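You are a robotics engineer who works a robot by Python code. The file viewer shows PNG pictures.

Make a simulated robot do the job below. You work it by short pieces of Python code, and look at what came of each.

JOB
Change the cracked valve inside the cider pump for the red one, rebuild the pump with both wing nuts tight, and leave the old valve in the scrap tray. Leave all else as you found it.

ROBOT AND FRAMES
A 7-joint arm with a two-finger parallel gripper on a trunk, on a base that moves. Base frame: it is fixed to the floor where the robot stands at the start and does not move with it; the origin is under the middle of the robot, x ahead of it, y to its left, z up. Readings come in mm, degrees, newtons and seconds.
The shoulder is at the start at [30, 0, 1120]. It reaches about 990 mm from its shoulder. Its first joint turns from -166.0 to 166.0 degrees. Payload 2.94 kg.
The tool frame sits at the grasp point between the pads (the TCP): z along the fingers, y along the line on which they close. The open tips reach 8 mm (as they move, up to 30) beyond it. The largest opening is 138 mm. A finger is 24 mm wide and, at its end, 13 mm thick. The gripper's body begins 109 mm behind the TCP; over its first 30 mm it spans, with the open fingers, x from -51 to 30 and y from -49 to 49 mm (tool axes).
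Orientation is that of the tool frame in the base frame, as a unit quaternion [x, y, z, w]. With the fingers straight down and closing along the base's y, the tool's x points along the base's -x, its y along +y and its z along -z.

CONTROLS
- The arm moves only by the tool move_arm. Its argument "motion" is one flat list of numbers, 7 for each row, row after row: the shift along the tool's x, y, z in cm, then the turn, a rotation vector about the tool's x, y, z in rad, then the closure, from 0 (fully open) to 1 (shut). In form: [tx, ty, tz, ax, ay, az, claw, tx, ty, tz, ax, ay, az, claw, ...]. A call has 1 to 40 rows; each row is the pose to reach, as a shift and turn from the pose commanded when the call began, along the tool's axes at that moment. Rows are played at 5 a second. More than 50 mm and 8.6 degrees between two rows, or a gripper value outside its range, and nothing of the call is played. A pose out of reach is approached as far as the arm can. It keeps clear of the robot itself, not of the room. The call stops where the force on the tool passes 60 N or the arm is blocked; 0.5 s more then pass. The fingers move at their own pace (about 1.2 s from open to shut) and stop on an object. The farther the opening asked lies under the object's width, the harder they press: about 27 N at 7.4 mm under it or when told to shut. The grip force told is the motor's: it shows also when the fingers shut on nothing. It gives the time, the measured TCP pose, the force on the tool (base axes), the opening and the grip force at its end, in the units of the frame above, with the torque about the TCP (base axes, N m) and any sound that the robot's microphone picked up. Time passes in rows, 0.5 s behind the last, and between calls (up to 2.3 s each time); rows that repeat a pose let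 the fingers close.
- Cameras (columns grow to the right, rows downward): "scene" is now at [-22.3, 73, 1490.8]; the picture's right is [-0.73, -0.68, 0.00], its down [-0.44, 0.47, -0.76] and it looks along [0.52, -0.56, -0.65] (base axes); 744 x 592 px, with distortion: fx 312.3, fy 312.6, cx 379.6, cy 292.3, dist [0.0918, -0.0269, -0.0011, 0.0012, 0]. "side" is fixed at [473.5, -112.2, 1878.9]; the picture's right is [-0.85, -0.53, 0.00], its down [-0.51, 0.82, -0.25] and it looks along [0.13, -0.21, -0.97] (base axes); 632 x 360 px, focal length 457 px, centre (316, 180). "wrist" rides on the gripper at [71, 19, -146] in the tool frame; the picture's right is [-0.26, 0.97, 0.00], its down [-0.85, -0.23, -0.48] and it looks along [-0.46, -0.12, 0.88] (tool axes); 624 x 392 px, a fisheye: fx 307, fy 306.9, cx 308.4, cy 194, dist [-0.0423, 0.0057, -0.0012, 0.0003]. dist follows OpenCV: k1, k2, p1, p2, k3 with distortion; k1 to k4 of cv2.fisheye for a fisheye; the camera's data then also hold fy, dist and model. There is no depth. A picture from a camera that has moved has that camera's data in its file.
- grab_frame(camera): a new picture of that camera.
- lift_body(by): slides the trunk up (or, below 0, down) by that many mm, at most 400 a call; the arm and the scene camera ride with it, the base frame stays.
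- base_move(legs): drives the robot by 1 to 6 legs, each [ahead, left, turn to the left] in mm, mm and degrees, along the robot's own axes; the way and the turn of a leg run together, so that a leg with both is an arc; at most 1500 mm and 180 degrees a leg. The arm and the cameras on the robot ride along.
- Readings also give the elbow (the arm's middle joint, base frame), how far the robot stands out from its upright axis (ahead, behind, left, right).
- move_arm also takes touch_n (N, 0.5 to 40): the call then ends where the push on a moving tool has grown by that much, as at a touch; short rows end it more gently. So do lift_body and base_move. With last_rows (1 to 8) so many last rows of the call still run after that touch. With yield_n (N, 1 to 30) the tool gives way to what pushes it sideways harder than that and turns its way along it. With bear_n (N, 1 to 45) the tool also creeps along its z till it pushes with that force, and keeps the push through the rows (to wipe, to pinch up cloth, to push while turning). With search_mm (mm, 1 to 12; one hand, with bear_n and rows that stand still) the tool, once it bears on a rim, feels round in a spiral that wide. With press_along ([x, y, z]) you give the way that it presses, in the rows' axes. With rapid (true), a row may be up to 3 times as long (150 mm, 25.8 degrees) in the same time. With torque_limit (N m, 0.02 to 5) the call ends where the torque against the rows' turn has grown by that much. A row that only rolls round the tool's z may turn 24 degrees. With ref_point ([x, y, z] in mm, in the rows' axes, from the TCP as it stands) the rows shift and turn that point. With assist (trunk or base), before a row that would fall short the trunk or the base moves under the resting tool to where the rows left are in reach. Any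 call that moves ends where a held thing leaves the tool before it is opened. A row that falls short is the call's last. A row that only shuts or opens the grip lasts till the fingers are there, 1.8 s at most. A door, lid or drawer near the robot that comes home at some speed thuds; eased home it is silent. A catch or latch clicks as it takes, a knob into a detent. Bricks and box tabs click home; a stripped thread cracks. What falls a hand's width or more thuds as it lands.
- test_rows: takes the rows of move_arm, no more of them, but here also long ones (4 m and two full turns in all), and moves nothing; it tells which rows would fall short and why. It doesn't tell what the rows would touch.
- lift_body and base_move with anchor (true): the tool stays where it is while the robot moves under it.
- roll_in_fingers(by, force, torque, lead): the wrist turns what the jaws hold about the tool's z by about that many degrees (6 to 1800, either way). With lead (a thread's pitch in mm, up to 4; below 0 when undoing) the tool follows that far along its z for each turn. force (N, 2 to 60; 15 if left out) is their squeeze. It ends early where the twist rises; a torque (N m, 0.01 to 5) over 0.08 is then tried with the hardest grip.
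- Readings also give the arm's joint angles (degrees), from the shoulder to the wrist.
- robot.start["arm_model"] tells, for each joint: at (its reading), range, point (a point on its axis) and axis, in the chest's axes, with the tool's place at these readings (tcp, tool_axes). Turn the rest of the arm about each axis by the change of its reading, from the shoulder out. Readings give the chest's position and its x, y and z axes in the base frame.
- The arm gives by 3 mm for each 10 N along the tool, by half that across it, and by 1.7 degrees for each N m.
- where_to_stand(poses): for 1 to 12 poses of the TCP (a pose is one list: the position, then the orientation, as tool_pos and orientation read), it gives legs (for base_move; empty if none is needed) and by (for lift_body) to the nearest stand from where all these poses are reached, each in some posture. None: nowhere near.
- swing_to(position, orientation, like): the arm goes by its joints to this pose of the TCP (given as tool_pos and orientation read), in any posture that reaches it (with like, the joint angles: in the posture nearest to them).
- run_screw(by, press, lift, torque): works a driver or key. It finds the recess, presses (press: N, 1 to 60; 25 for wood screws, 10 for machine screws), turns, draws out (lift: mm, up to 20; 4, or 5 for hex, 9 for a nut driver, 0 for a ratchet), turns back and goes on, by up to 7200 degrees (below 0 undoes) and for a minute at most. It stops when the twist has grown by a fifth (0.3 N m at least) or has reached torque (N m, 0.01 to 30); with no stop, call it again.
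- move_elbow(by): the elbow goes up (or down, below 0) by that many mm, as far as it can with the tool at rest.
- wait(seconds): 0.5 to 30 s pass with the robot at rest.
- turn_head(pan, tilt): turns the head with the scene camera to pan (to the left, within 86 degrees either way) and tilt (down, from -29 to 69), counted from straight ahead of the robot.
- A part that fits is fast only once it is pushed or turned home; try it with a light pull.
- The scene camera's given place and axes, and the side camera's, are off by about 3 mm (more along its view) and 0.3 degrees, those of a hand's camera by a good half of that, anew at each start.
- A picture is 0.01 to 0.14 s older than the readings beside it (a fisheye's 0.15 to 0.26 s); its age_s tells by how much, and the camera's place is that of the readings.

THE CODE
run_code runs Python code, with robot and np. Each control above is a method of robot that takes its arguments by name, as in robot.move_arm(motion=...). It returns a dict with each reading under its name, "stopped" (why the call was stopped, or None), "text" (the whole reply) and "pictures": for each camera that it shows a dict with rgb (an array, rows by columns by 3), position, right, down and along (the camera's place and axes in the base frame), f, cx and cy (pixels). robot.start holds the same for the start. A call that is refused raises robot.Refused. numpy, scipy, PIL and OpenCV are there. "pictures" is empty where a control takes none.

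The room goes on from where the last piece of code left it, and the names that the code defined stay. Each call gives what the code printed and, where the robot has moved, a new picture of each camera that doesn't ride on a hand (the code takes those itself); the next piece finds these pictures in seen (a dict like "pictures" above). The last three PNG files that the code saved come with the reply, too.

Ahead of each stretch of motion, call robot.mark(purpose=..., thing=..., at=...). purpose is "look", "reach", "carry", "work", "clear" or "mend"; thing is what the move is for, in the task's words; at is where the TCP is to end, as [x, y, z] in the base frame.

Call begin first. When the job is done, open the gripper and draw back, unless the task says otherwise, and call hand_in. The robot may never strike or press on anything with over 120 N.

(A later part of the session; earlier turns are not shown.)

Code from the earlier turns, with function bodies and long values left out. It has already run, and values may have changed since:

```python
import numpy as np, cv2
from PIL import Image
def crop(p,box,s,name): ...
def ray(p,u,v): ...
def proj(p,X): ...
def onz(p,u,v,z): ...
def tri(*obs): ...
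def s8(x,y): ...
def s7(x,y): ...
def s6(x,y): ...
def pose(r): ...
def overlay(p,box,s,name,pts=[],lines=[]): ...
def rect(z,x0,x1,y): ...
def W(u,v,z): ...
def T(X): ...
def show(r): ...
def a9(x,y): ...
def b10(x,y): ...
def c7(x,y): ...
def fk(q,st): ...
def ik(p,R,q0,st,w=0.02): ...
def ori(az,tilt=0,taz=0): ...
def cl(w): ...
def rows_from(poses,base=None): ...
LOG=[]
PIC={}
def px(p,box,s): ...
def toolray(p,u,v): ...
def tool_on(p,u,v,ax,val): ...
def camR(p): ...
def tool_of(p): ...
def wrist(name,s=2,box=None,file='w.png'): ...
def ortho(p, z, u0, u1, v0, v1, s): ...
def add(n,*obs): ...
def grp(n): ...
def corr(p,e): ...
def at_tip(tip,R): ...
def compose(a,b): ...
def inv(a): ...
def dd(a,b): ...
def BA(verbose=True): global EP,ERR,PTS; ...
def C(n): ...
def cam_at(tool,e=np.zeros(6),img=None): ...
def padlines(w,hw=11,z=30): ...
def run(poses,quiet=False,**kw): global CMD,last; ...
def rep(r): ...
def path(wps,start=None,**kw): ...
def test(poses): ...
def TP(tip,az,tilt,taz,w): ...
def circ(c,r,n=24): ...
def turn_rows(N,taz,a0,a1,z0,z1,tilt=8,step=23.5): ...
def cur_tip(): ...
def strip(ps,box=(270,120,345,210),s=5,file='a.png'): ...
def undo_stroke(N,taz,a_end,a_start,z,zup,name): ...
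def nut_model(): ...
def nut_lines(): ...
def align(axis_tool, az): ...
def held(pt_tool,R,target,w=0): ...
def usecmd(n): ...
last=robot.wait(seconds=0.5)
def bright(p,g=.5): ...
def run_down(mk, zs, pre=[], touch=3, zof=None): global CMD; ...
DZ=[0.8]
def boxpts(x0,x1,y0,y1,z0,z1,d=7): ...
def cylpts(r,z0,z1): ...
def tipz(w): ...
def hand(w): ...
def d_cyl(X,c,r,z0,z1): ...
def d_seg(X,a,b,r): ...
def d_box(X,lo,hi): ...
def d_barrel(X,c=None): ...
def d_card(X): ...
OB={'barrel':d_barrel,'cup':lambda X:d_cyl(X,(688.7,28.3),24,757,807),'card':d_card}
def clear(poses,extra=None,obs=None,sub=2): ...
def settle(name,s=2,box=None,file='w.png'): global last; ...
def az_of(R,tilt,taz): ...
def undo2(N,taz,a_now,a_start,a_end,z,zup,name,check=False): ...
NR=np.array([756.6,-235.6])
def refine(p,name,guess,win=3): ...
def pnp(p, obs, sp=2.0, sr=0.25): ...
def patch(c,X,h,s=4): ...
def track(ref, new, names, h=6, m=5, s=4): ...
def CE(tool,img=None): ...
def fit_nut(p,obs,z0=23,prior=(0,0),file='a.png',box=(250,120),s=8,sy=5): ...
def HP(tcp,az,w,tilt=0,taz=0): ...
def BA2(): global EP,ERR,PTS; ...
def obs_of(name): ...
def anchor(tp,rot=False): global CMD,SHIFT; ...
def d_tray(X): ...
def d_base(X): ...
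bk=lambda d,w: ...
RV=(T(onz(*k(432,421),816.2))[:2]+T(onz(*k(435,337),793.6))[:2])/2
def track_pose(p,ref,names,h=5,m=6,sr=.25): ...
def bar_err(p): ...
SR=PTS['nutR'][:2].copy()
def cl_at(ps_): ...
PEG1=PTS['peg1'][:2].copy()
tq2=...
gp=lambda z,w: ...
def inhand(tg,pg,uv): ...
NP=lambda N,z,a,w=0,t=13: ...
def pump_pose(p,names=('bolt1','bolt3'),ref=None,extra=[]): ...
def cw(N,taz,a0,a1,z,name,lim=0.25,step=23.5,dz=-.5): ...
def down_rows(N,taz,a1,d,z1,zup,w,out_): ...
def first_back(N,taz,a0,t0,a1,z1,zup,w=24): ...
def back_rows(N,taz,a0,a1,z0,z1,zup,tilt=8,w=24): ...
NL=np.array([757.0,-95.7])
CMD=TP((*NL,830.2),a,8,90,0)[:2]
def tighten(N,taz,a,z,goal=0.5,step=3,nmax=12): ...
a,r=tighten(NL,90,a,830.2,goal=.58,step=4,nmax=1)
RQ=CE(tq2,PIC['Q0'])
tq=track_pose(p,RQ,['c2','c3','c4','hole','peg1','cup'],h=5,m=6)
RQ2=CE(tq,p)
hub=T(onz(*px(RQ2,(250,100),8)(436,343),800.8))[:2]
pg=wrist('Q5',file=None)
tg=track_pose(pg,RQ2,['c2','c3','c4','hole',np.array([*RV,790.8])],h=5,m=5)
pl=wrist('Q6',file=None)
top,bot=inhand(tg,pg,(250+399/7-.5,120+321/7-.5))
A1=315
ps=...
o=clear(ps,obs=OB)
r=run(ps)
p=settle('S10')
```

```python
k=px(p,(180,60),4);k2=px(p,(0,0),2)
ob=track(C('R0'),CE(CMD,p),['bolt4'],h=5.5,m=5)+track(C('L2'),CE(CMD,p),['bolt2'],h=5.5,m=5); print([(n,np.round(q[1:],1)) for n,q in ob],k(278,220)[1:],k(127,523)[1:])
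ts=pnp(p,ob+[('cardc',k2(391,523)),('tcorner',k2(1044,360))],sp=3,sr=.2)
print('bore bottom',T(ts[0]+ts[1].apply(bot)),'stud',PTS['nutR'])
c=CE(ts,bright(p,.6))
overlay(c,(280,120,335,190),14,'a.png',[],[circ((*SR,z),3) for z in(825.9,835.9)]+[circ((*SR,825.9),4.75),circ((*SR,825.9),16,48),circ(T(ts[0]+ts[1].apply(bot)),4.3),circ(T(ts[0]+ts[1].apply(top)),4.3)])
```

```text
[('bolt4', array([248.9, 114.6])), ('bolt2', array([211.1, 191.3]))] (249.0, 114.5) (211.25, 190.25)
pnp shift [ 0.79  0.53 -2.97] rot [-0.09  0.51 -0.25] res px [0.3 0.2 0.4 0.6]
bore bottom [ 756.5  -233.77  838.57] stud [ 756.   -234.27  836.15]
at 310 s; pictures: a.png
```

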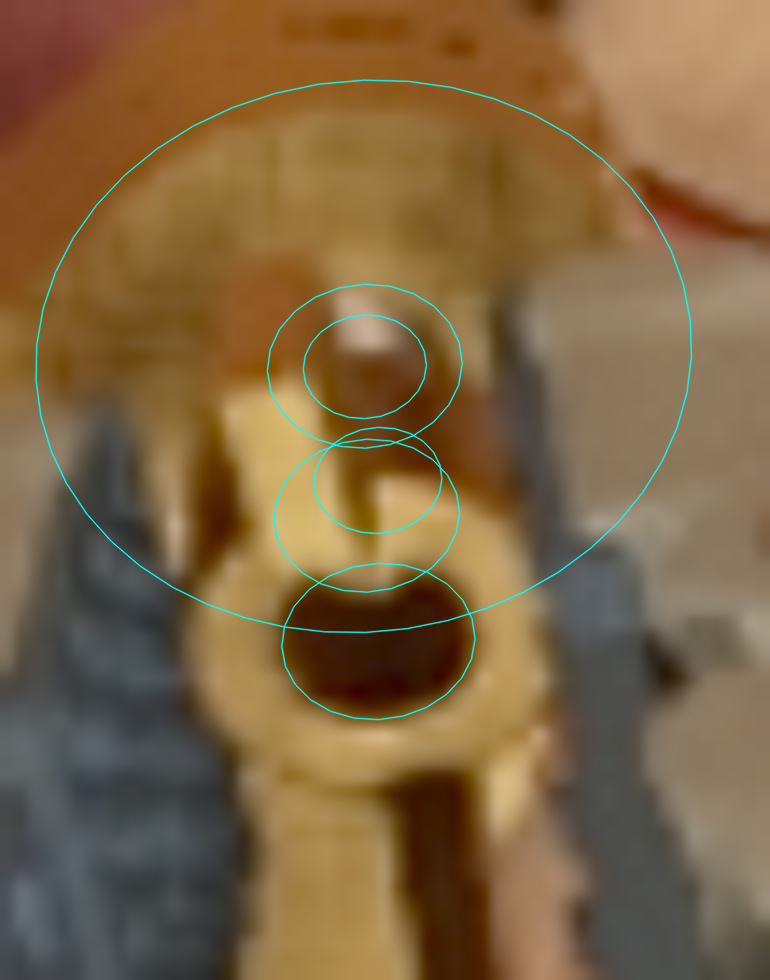

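```python
b_=T(ts[0]+ts[1].apply(bot)); d_=b_-T(CMD[0]+CMD[1].apply(bot)); CMD=(CMD[0]+W(*d_),CMD[1]); DZ[0]=dd(pose(last),CMD)[0][2]; print(d_,DZ)
SRt=np.array([756.25,-234.0])
r,z=run_down(lambda z:NP(SRt,z,A1),[837.5,836,834.5,833,831.5,830,828.5,827,825.5],touch=3.5)
p=settle('S11',file=None); print(last['mean force']); crop(bright(p,.7),(270,125,345,215),10,'a.png')
RS2=CE(ts,PIC['S10'])
t_=pump_pose(p,['bolt4','bolt2','cardc','tcorner'],RS2); print('bore bottom',T(t_[0]+t_[1].apply(bot)))
```

```text
[ 0.5   0.5  -2.93] [np.float64(1.1188536101889213)]
t 311.3 stop stopped in row 6: the force on the tool changed by as much as was asked; the commanded pose now lies on the row's line, as far along as the tool got | tip [ 755.1 -235.4  841.4] az -44.8 z [-0.16  0.16 -0.97] | meas-cmd [-1.3 -1.3  1.1] [-0.2 -0.2  0.2] | F [-1.4  0.   0.8] M [-0.01 -0.   -0.03] w 17.2 g 26.9 q7 -139.3
    stopped in row 6 the force on the tool changed by as much as was asked; the commanded pose now lies on the row's line, as far along as the tool got
   z reached 834.6
[-0.03, -0.19, 0.59]
lost tcorner 0.92
pnp shift [-0.56  0.38 -0.19] rot [-0.04 -0.01 -0.25] res px [0.2 0.1 0.4]
bore bottom [ 755.71 -233.63  834.37]
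at 312 s; pictures: scene, side, a.png
```

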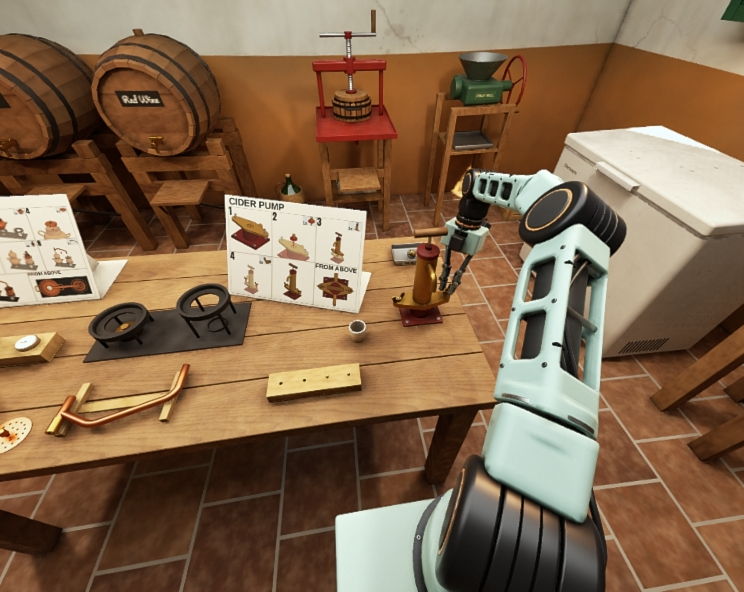

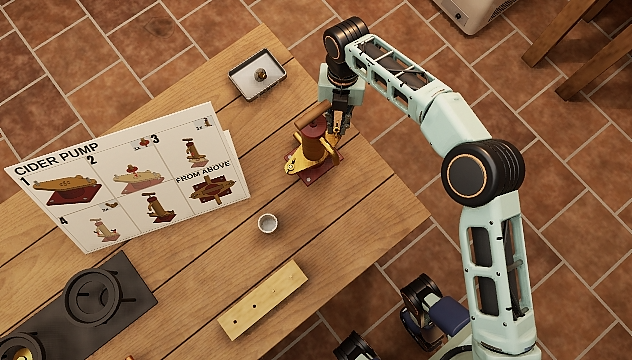

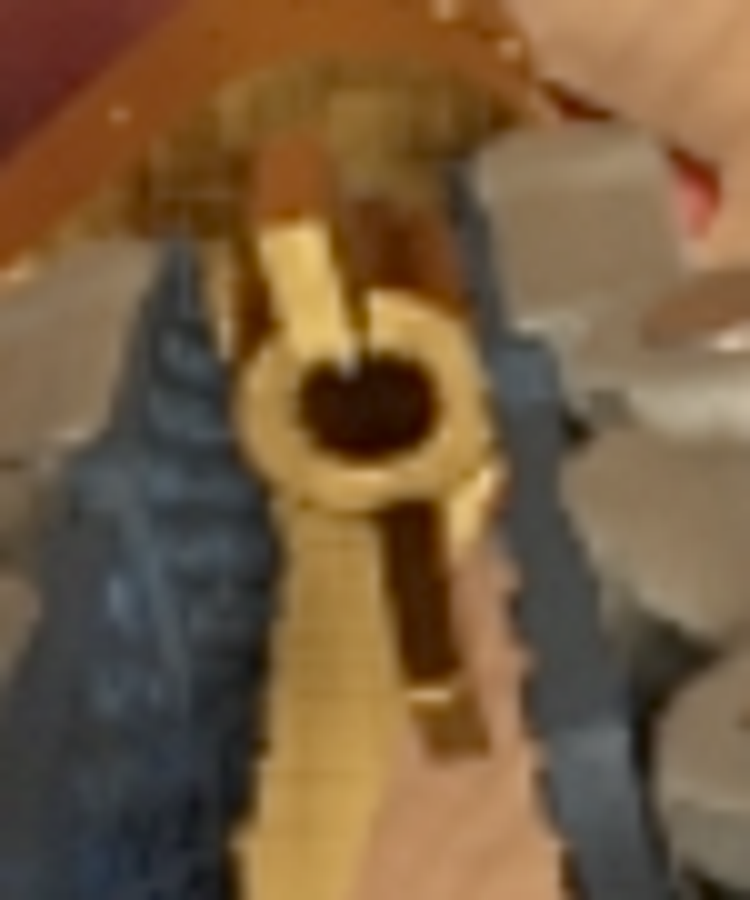

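```python
import inspect
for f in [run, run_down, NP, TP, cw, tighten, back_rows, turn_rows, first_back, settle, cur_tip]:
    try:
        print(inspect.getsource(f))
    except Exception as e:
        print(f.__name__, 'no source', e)
print(SRt, z, A1, CMD, NR, bot, top)
print(last['text'] if 'text' in last else last)
p=settle('S12','s12.png')
```

```text
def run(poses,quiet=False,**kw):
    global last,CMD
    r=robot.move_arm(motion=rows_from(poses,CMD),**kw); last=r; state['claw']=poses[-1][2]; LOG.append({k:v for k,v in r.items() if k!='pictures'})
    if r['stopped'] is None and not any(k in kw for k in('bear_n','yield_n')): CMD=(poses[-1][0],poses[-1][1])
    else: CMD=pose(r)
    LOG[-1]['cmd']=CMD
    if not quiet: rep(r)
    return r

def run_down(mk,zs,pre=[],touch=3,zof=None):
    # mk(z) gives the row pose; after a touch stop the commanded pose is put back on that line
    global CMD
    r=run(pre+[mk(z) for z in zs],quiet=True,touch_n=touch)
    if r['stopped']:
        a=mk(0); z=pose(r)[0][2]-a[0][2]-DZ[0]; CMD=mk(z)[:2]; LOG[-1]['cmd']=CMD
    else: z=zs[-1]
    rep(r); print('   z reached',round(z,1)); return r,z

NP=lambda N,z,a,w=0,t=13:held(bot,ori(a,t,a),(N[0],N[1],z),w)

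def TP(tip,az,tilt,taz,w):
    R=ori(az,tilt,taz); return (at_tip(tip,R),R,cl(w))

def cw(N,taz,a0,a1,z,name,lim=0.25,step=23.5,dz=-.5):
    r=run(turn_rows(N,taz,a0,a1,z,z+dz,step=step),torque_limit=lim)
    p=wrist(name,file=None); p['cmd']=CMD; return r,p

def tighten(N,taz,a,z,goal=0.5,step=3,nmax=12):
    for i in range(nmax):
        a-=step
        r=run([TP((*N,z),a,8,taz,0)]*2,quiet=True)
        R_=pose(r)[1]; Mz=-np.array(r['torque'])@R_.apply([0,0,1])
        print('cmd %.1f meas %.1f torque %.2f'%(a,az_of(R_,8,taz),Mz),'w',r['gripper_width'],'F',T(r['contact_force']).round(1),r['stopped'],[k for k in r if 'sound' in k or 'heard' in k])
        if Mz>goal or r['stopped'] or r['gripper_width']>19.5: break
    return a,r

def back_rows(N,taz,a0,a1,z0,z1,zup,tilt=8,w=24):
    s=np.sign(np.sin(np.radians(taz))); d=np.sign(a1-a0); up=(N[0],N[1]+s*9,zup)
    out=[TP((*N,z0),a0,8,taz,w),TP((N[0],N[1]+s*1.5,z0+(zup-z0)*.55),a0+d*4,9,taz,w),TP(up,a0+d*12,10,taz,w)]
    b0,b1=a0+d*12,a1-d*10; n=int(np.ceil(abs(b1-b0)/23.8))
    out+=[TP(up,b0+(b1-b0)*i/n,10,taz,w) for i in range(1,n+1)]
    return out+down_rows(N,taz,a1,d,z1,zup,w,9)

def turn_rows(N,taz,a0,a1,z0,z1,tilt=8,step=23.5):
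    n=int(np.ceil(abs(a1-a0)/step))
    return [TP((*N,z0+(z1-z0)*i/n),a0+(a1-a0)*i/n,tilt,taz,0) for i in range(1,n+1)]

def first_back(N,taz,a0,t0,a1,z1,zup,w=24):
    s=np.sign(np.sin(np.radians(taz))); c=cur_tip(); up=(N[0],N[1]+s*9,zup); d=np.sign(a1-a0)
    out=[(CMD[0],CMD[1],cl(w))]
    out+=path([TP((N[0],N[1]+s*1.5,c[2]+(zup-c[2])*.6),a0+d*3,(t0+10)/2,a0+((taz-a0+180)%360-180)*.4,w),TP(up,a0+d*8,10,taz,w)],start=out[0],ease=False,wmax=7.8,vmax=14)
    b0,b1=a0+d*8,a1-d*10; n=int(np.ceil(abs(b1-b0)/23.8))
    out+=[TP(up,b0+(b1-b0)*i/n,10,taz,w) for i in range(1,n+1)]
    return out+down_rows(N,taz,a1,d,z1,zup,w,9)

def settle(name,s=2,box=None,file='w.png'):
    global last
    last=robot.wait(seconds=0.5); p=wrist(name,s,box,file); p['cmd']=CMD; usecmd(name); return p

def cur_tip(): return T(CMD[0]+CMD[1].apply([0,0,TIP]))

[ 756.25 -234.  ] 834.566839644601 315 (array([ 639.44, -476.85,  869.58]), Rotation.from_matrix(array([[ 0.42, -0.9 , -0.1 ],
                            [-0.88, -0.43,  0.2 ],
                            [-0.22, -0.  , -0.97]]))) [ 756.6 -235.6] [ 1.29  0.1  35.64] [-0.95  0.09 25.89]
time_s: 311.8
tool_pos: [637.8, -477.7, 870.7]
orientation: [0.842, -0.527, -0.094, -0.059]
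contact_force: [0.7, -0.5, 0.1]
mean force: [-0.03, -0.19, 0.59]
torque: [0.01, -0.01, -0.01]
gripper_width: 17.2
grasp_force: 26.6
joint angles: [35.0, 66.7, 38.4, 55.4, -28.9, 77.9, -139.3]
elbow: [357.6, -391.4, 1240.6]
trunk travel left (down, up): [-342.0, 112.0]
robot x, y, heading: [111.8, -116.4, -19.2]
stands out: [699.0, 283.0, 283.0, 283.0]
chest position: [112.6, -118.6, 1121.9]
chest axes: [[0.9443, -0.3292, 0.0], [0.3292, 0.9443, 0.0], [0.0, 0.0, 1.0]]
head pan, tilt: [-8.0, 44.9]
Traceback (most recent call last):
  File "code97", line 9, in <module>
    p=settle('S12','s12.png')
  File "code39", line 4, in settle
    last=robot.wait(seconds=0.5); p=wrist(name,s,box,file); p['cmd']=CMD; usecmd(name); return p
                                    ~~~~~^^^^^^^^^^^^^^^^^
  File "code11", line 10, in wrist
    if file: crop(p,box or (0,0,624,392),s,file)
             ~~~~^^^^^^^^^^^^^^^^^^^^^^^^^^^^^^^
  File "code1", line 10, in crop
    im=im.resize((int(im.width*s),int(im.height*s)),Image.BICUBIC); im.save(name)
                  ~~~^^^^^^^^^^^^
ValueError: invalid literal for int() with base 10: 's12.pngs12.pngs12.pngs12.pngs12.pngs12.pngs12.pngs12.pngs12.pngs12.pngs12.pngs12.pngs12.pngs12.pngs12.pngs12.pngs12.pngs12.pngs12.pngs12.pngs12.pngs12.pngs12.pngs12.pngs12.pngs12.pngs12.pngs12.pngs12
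at 312 s; pictures: scene, side
```

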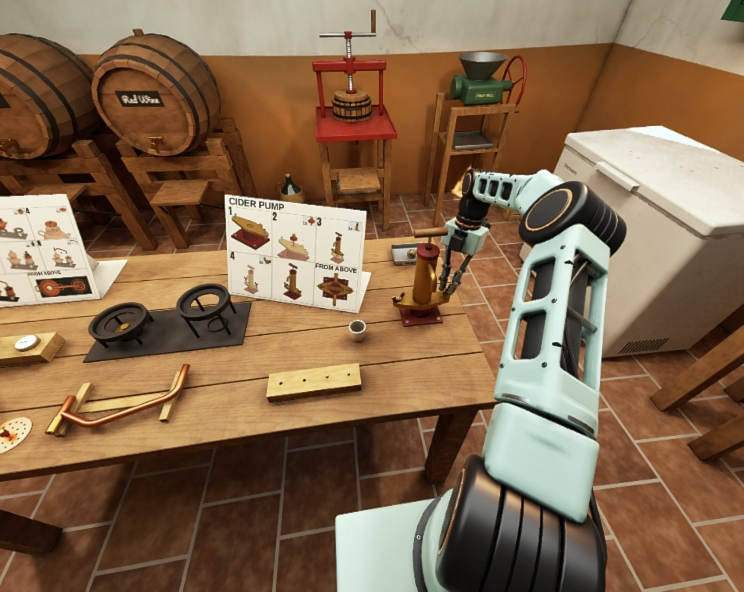

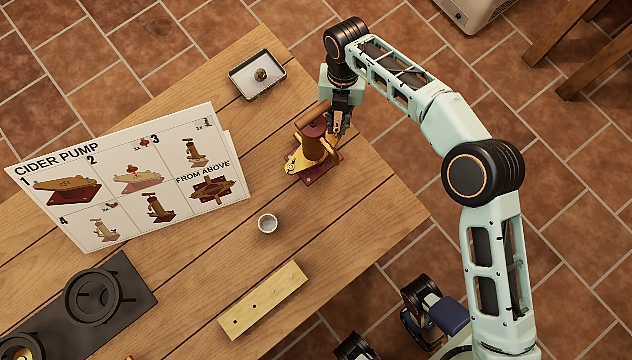

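```python
p=wrist('S12',2,None,'w.png'); p['cmd']=CMD
print(list(PIC.keys())[-30:])
print(DZ)
```

```text
['B5', 'B6', 'B7', 'B8', 'Q0', 'Q1', 'Q2', 'Q3', 'S0', 'S1', 'S2', 'S3', 'S4', 'S5', 'Lt0', 'Lt1', 'Lt2', 'Lt3', 'Lt4', 'Lt5', 'Lt6', 'Lt8', 'Lt9', 'Lt10', 'Q4', 'Q5', 'Q6', 'S10', 'S11', 'S12']
[np.float64(1.1188536101889213)]
at 312 s; pictures: w.png
```

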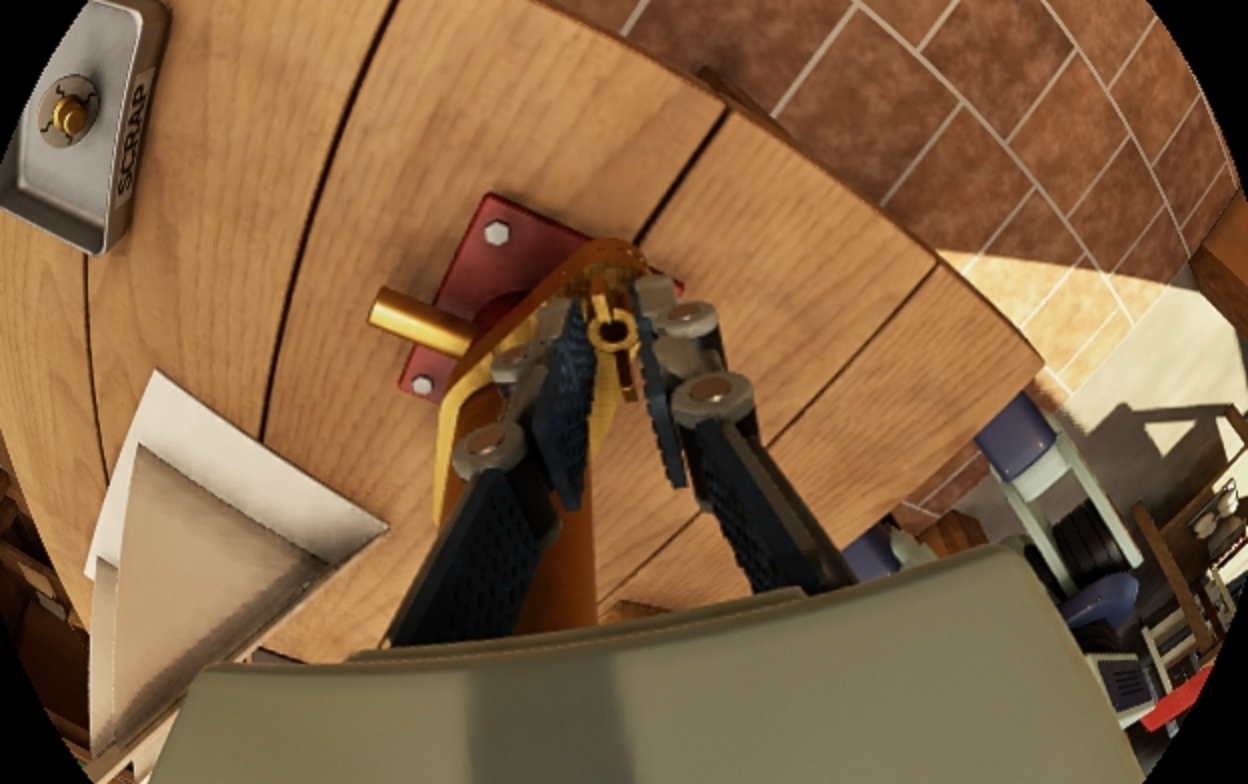

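```python
box=(286,135,326,190)
ims=[]
names=['S0','S1','S2','S3','S4','S5','Q6','S10','S11','S12']
from PIL import ImageDraw
for n in names:
    im=Image.fromarray(bright(PIC[n],.6)['rgb']).crop(box).resize((40*8,55*8),Image.BICUBIC)
    ImageDraw.Draw(im).text((3,3),n,fill=(255,255,255))
    ims.append(im)
W_=Image.new('RGB',(320*5,440*2))
for i,im in enumerate(ims): W_.paste(im,((i%5)*320,(i//5)*440))
W_.save('cmp.png')
for n in names:
    c=PIC[n].get('cmd')
    if c is not None: print(n,T(c[0]+c[1].apply(bot)).round(2))
```

```text
S0 [758.53 -95.84 838.2 ]
S1 [758.84 -95.6  827.3 ]
S3 [755.69 -95.84 829.3 ]
S5 [758.39 -95.81 826.41]
S10 [ 756.   -234.27  841.5 ]
S11 [ 756.25 -234.    834.57]
S12 [ 756.25 -234.    834.57]
at 312 s; pictures: cmp.png
```

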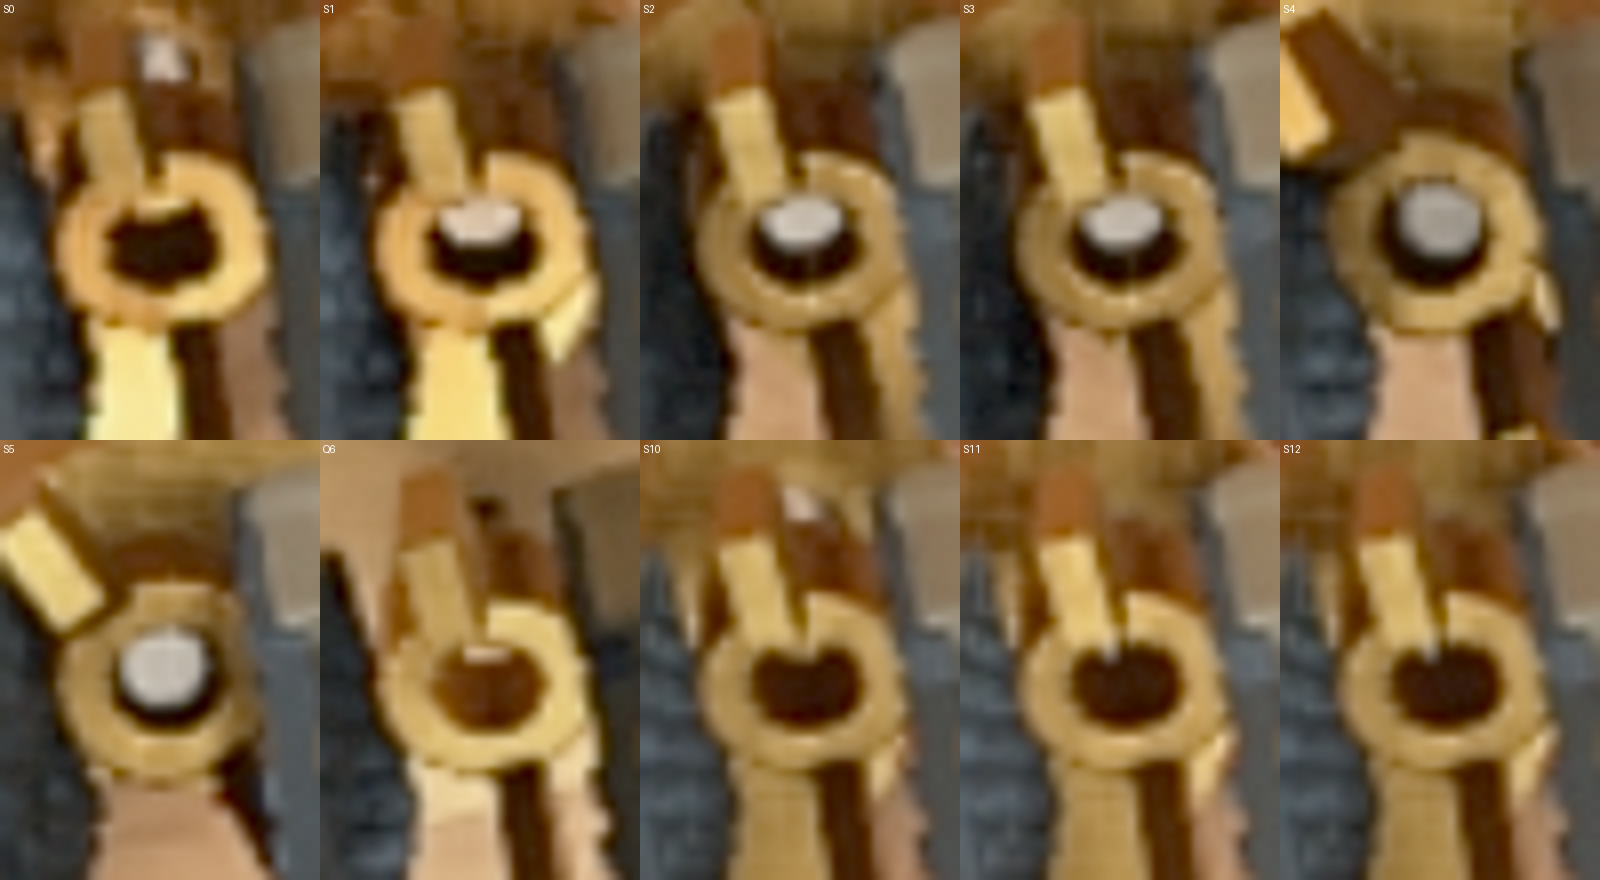

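```python
box=(286,120,326,180)
W_=Image.new('RGB',(560*3,840))
for i,n in enumerate(['S0','S10','S12']):
    im=Image.fromarray(bright(PIC[n],.6)['rgb']).crop(box).resize((560,840),Image.LANCZOS)
    W_.paste(im,(i*560,0))
W_.save('cmp.png')
```

```text
at 312 s; pictures: cmp.png
```

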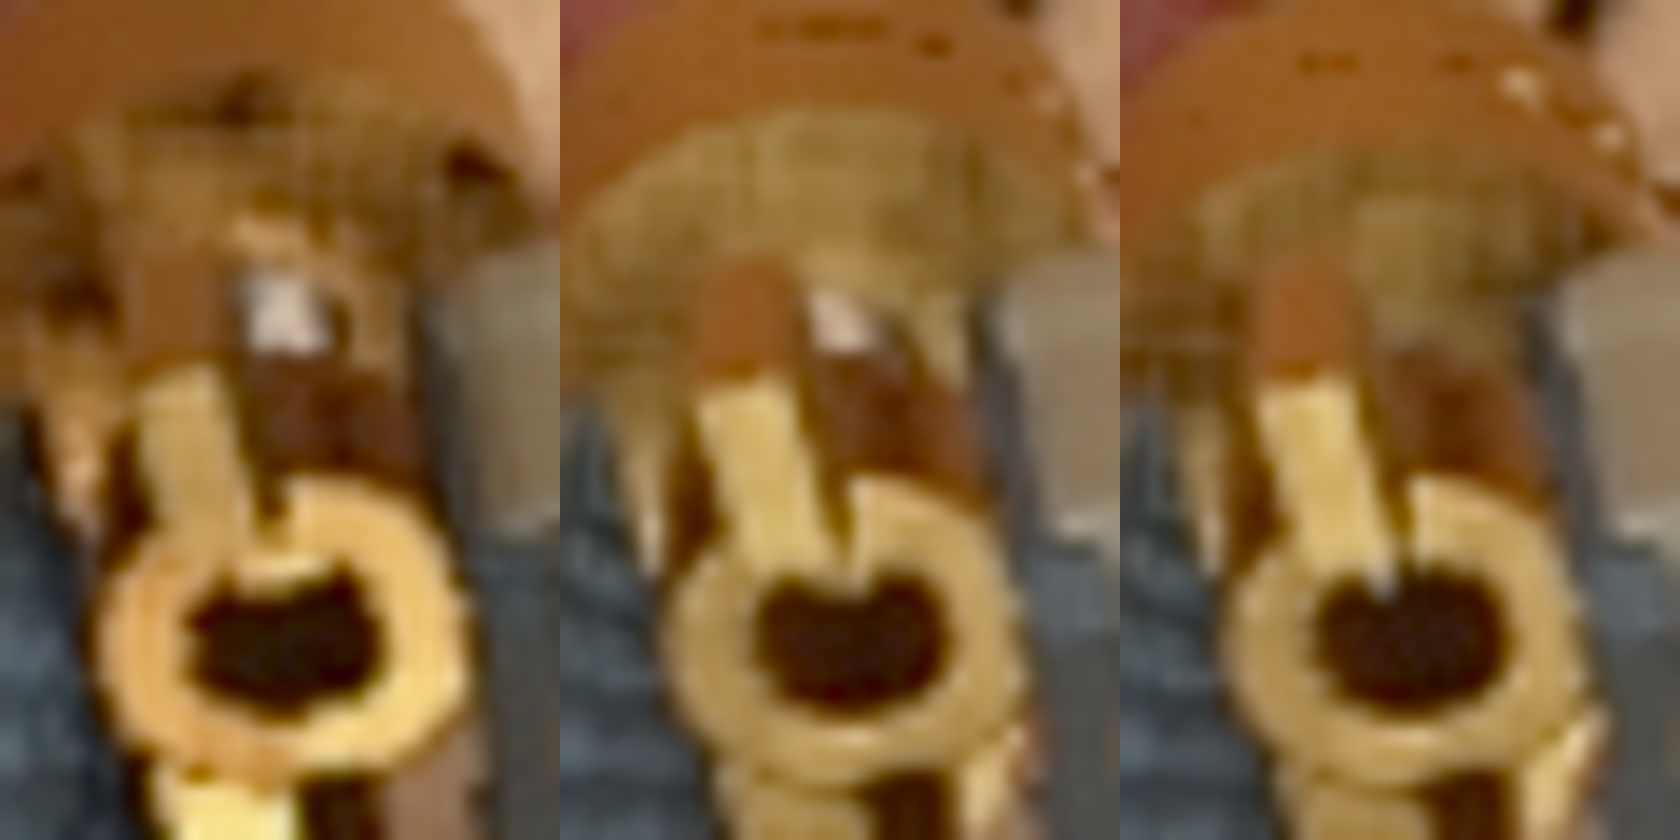

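```python
for L in LOG[-4:]:
    P_,R_=pose(L); print(L['time_s'],T(P_+R_.apply(bot)).round(2),'cmd',T(L['cmd'][0]+L['cmd'][1].apply(bot)).round(2),L['stopped'],T(L['contact_force']).round(1))
P_,R_=pose(last); print(T(P_+R_.apply(bot)).round(2))
print({k:np.round(v,1) for k,v in PTS.items()})
```

```text
303.2 [555.14 116.33 789.29] cmd [558.08 117.12 789.22] None [-0.6  0.1 -0.2]
304.7 [555.44 117.28 803.09] cmd [558.08 117.12 806.22] None [0.3 0.3 0.1]
309.0 [ 755.29 -235.82  839.17] cmd [ 756.   -234.27  841.5 ] None [-0.1 -0.3 -0.3]
311.3 [ 755.09 -235.46  835.66] cmd [ 756.25 -234.    834.57] stopped in row 6: the force on the tool changed by as much as was asked; the commanded pose now lies on the row's line, as far along as the tool got [-1.4  0.   0.8]
[ 755.09 -235.46  835.66]
{'c1': array([586.6,  37.1, 790.7]), 'c2': array([527.4,  37.5, 790.7]), 'c3': array([528.1, 256.6, 791.3]), 'c4': array([587.7, 257. , 791. ]), 'hole': array([557.6, 172.1, 790.8]), 'peg1': array([556.5, 117. , 802.2]), 'peg2': array([557.1,  65.3, 800.4]), 'knob': array([557.7, 226.8, 816.4]), 'disc': array([558.1, 227.4, 793.9]), 'cup': array([688.5,  29.3, 809.4]), 'bolt1': array([ 718.6, -117.3,  771. ]), 'bolt2': array([ 794.7, -116.8,  771.6]), 'pc2': array([ 705. , -220.8,  773.4]), 'nutL': array([756.8, -94.4, 835.8]), 'nutR': array([ 756. , -234.3,  836.1]), 'cap': array([ 751.9, -161.9, 1005. ]), 'hL': array([ 754.5, -123.1, 1056.8]), 'hR': array([ 753.3, -203.4, 1055.8]), 'tcorner': array([ 457.9, -299.6,  762.1]), 'bolt3': array([ 718.2, -211.2,  771.6]), 'vknob': array([ 757.3, -164.1,  840.4]), 'vdisc': array([ 756.5, -164.2,  819.8]), 'bolt4': array([ 794. , -211.6,  771.2]), 'cardc': array([777.1,  23.6, 762.3])}
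at 312 s; pictures: none, as the robot has not moved
```

```python
def circ(c,r,n=60): 
    t=np.linspace(0,2*np.pi,n); return np.array([W(c[0]+r*np.cos(a),c[1]+r*np.sin(a),c[2]) for a in t])
box=(286,120,326,180)
W_=Image.new('RGB',(560*3,840))
for i,(n,zb) in enumerate([('S0',840.0),('S10',838.5),('S12',835)]):
    p=PIC[n]; c=CE(p['cmd'],p); c['rgb']=bright(p,.6)['rgb']
    b=T(p['cmd'][0]+p['cmd'][1].apply(bot)); t=T(p['cmd'][0]+p['cmd'][1].apply(top))
    print(n,b.round(1),t.round(1))
    L=[circ(b,8.2),circ(b,4.3),circ(t,8.2),circ(t,4.3),circ((b[0],b[1],b[2]-(zb-825.9)),4),circ((b[0],b[1],b[2]-(zb-836)),3.35)]
    overlay(c,np.array(box),14,'o.png',lines=L); W_.paste(Image.open('o.png'),(i*560,0))
W_.save('cmp.png')
import os; os.remove('o.png')
```

```text
S0 [758.5 -95.8 838.2] [758.5 -95.8 848.2]
S10 [ 756.  -234.3  841.5] [ 756.  -234.3  851.5]
S12 [ 756.2 -234.   834.6] [ 756.3 -234.   844.6]
at 312 s; pictures: cmp.png
```

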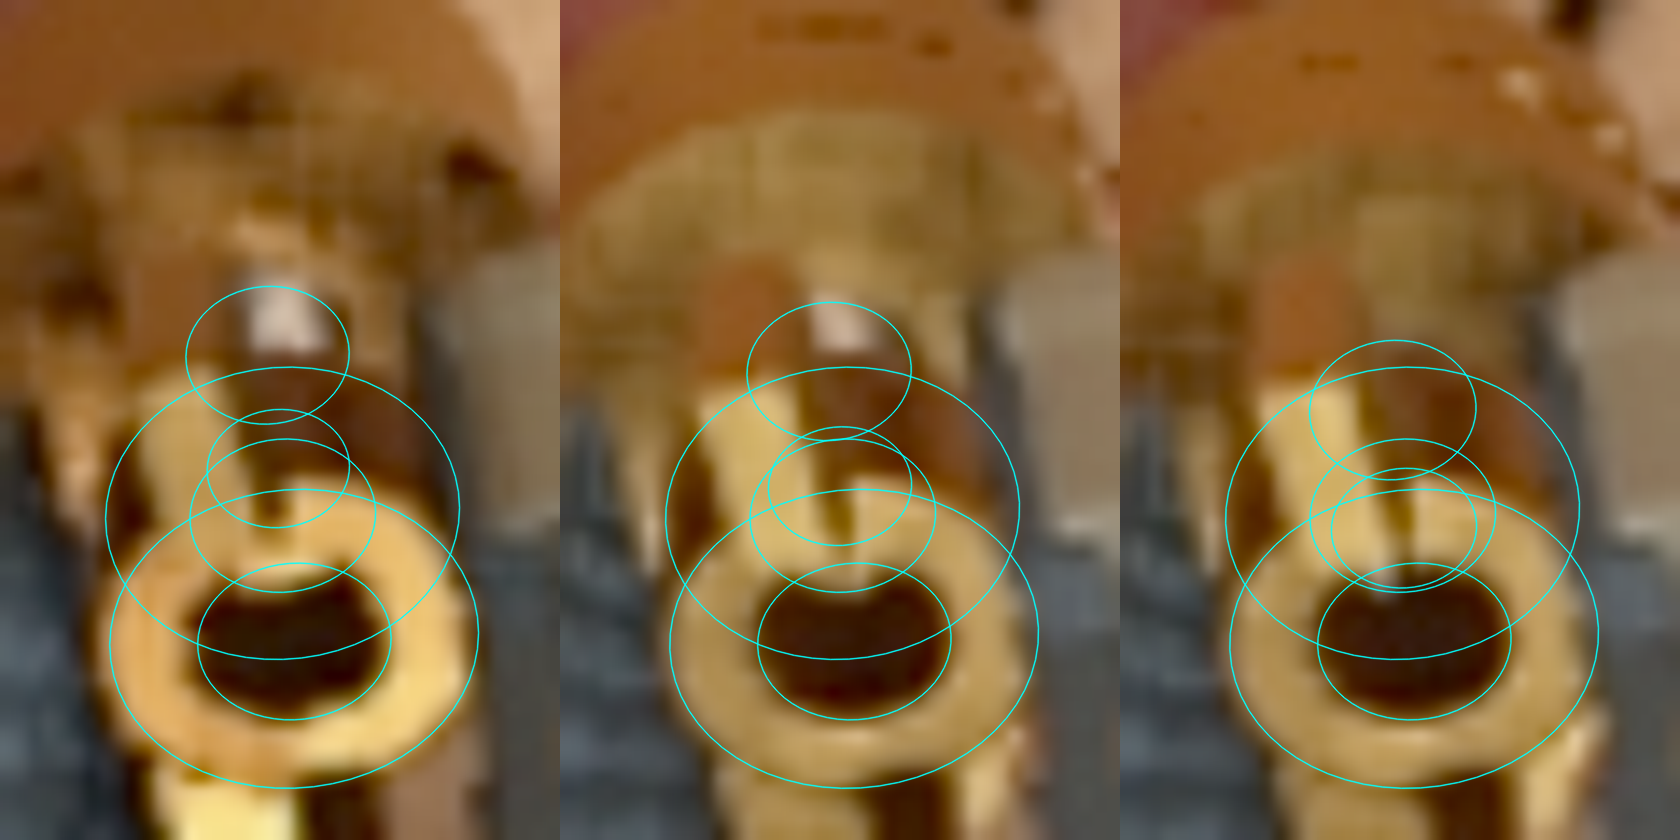

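```python
P_,R_=pose(last); DZ[0]=float(T(P_+R_.apply(bot))[2]-T(CMD[0]+CMD[1].apply(bot))[2]); print(DZ)
SRt=np.array([757.1,-233.8])
robot.mark(purpose='carry',thing='right wing nut',at=[float(x) for x in NP(SRt,830,A1)[0]])
r,z=run_down(lambda z:NP(SRt,z,A1),[835.3,834,833,831.5,830,828.5,827,825.5],touch=3.5)
p=settle('S13',file=None)
box=(286,120,326,180)
W_=Image.new('RGB',(560*3,840))
for i,n in enumerate(['S1','S12','S13']):
    im=Image.fromarray(bright(PIC[n],.6)['rgb']).crop(box).resize((560,840),Image.LANCZOS)
    W_.paste(im,(i*560,0))
W_.save('cmp.png'); print(last['text'])
```

```text
[1.0896826530333783]
t 313.7 stop stopped in row 4: the force on the tool changed by as much as was asked; the commanded pose now lies on the row's line, as far along as the tool got | tip [ 755.2 -235.9  841.2] az -44.9 z [-0.16  0.15 -0.98] | meas-cmd [-2.  -2.1  1.1] [-0.3 -0.2  0.1] | F [-0.7 -0.2 -0.1] M [-0.02  0.    0.03] w 17.2 g 27.2 q7 -139.3
    stopped in row 4 the force on the tool changed by as much as was asked; the commanded pose now lies on the row's line, as far along as the tool got
   z reached 834.4
time_s: 314.2
tool_pos: [637.7, -478.2, 870.5]
orientation: [0.842, -0.528, -0.094, -0.058]
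contact_force: [-0.1, -0.4, 0.3]
mean force: [-0.01, 0.49, 0.24]
torque: [0.02, 0.02, -0.02]
gripper_width: 17.2
grasp_force: 26.9
joint angles: [34.9, 66.8, 38.4, 55.2, -28.9, 78.0, -139.3]
elbow: [357.6, -391.4, 1240.6]
trunk travel left (down, up): [-342.0, 112.0]
robot x, y, heading: [111.8, -116.4, -19.2]
stands out: [700.0, 283.0, 283.0, 283.0]
chest position: [112.6, -118.7, 1121.9]
chest axes: [[0.9443, -0.3292, 0.0], [0.3292, 0.9443, 0.0], [0.0, 0.0, 1.0]]
head pan, tilt: [-8.0, 44.9]
at 314 s; pictures: scene, side, cmp.png
```

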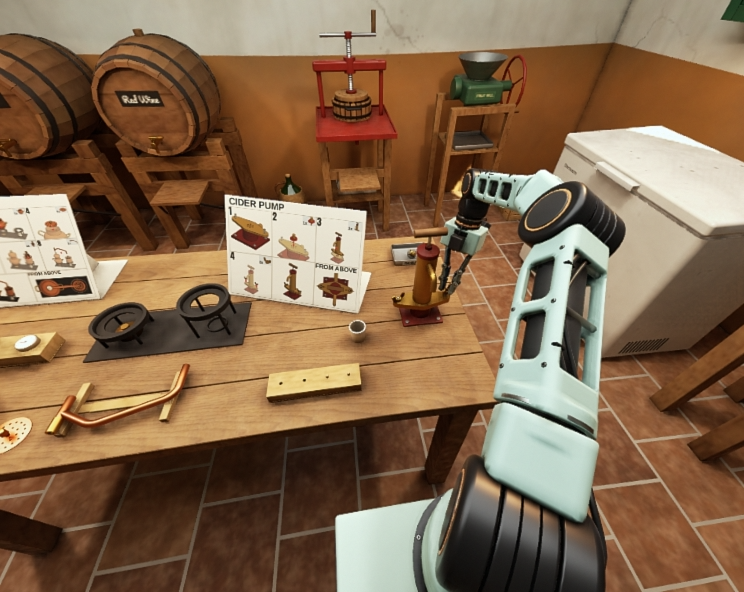

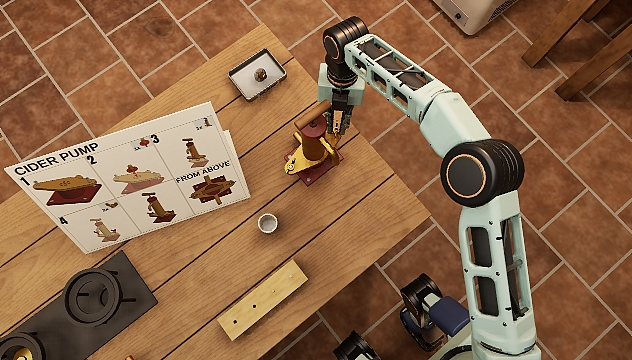

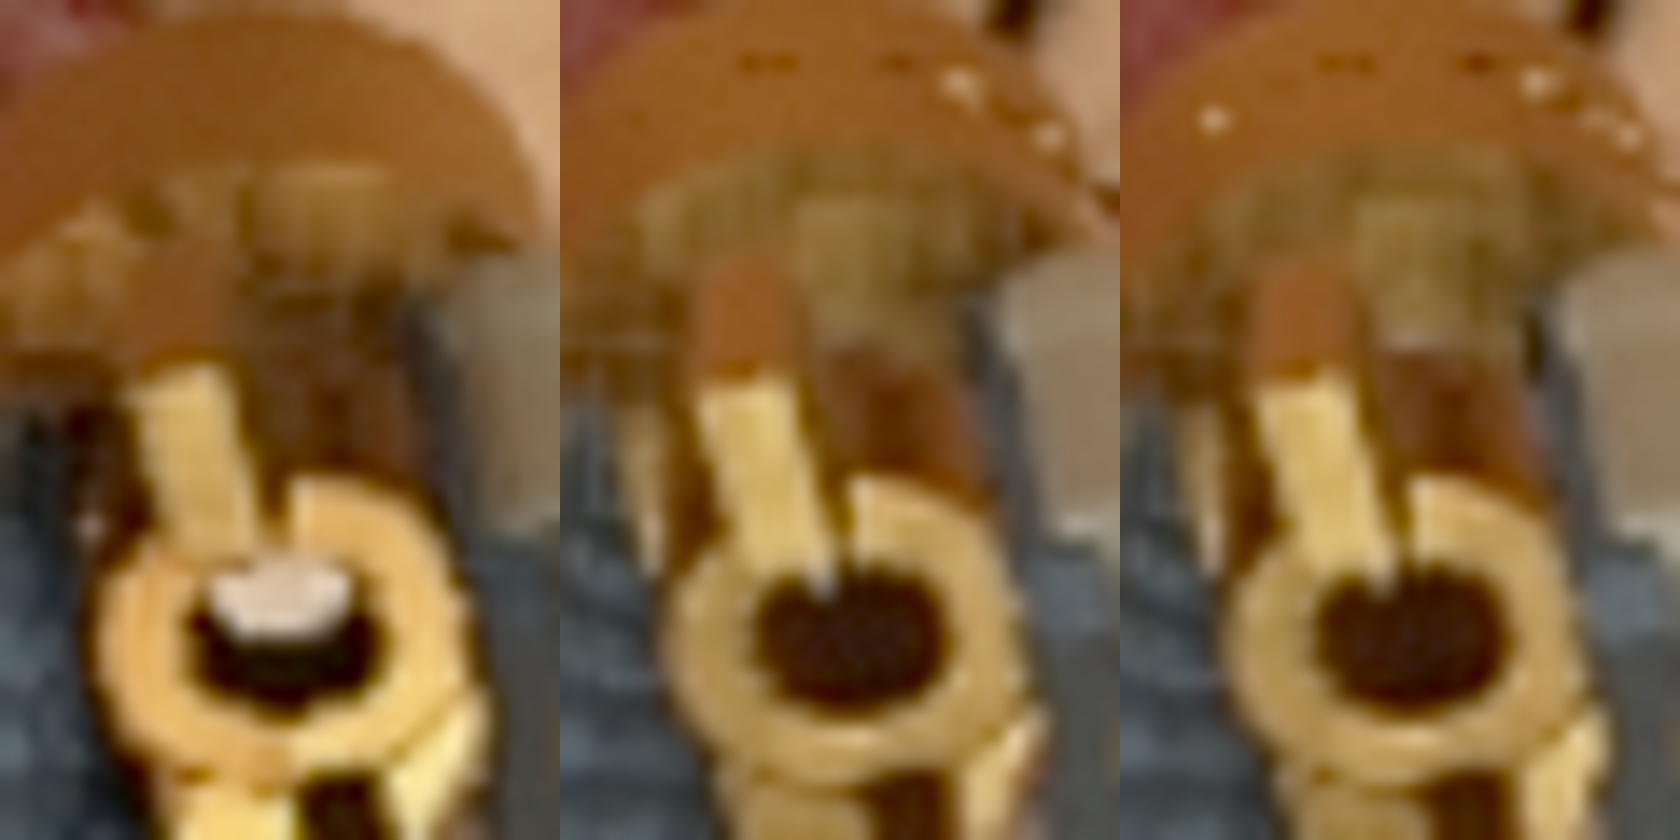

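```python
print(clear([NP(SRt,zz,A1) for zz in (836,830,826)]))
pa=CMD[1].inv().apply([0,0,-1.]); print(pa)
```

```text
clearance {'barrel': (13.0, 1, [-51.0, -18.0, -166.0]), 'cup': (229.0, 3, [-12.0, -19.0, 30.0]), 'card': (211.3, 3, [-30.0, -44.0, -109.0])}
{'barrel': (13.0, 1, [-51.0, -18.0, -166.0]), 'cup': (229.0, 3, [-12.0, -19.0, 30.0]), 'card': (211.3, 3, [-30.0, -44.0, -109.0])}
[0.22 0.   0.97]
at 314 s; pictures: none, as the robot has not moved
```

```python
r0=last
r=run([(CMD[0],CMD[1],1.0)]*2,bear_n=5,search_mm=2.5,press_along=[float(x) for x in pa])
print(r['text'])
print('moved',T(pose(r)[0]-pose(r0)[0]))
p=wrist('S14',file=None); p['cmd']=CMD
box=(286,120,326,180)
W_=Image.new('RGB',(560*3,840))
for i,n in enumerate(['S1','S13','S14']):
    im=Image.fromarray(bright(PIC[n],.6)['rgb']).crop(box).resize((560,840),Image.LANCZOS)
    W_.paste(im,(i*560,0))
W_.save('cmp.png')
```

```text
t 318.1 stop stopped in row 2: it sank and bears again, or is held from two sides; the commanded pose is now the measured one | tip [ 754.1 -234.3  835.1] az -44.9 z [-0.15  0.15 -0.98] | meas-cmd [0. 0. 0.] [0. 0. 0.] | F [0.5 1.8 0.1] M [ 0.03 -0.04  0.01] w 17.2 g 27.1 q7 -139.2
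    mean force [0.35, 0.08, 3.8]
    the tool went since the first touch [-1.1, 1.2, -5.8]
    stopped in row 2 it sank and bears again, or is held from two sides; the commanded pose is now the measured one
time_s: 318.1
tool_pos: [637.1, -476.3, 864.4]
orientation: [0.842, -0.528, -0.093, -0.059]
contact_force: [1.1, 1.5, 0.1]
mean force: [0.35, 0.08, 3.8]
torque: [0.01, -0.05, 0.01]
gripper_width: 17.2
grasp_force: 27.1
joint angles: [35.0, 66.9, 38.2, 56.0, -28.9, 77.1, -139.2]
elbow: [358.9, -394.2, 1238.0]
joints allow a turn about the tool's z of: [340.0, -40.0]
the tool went since the first touch: [-1.1, 1.2, -5.8]
trunk travel left (down, up): [-342.0, 112.0]
robot x, y, heading: [111.8, -116.4, -19.2]
stands out: [698.0, 283.0, 283.0, 283.0]
chest position: [112.6, -118.6, 1121.8]
chest axes: [[0.9443, -0.3292, 0.0], [0.3292, 0.9443, 0.0], [0.0, 0.0, 1.0]]
head pan, tilt: [-8.0, 44.9]
stopped in row 2: it sank and bears again, or is held from two sides; the commanded pose is now the measured one
moved [-1.19  1.59 -6.1 ]
at 318 s; pictures: scene, side, cmp.png
```

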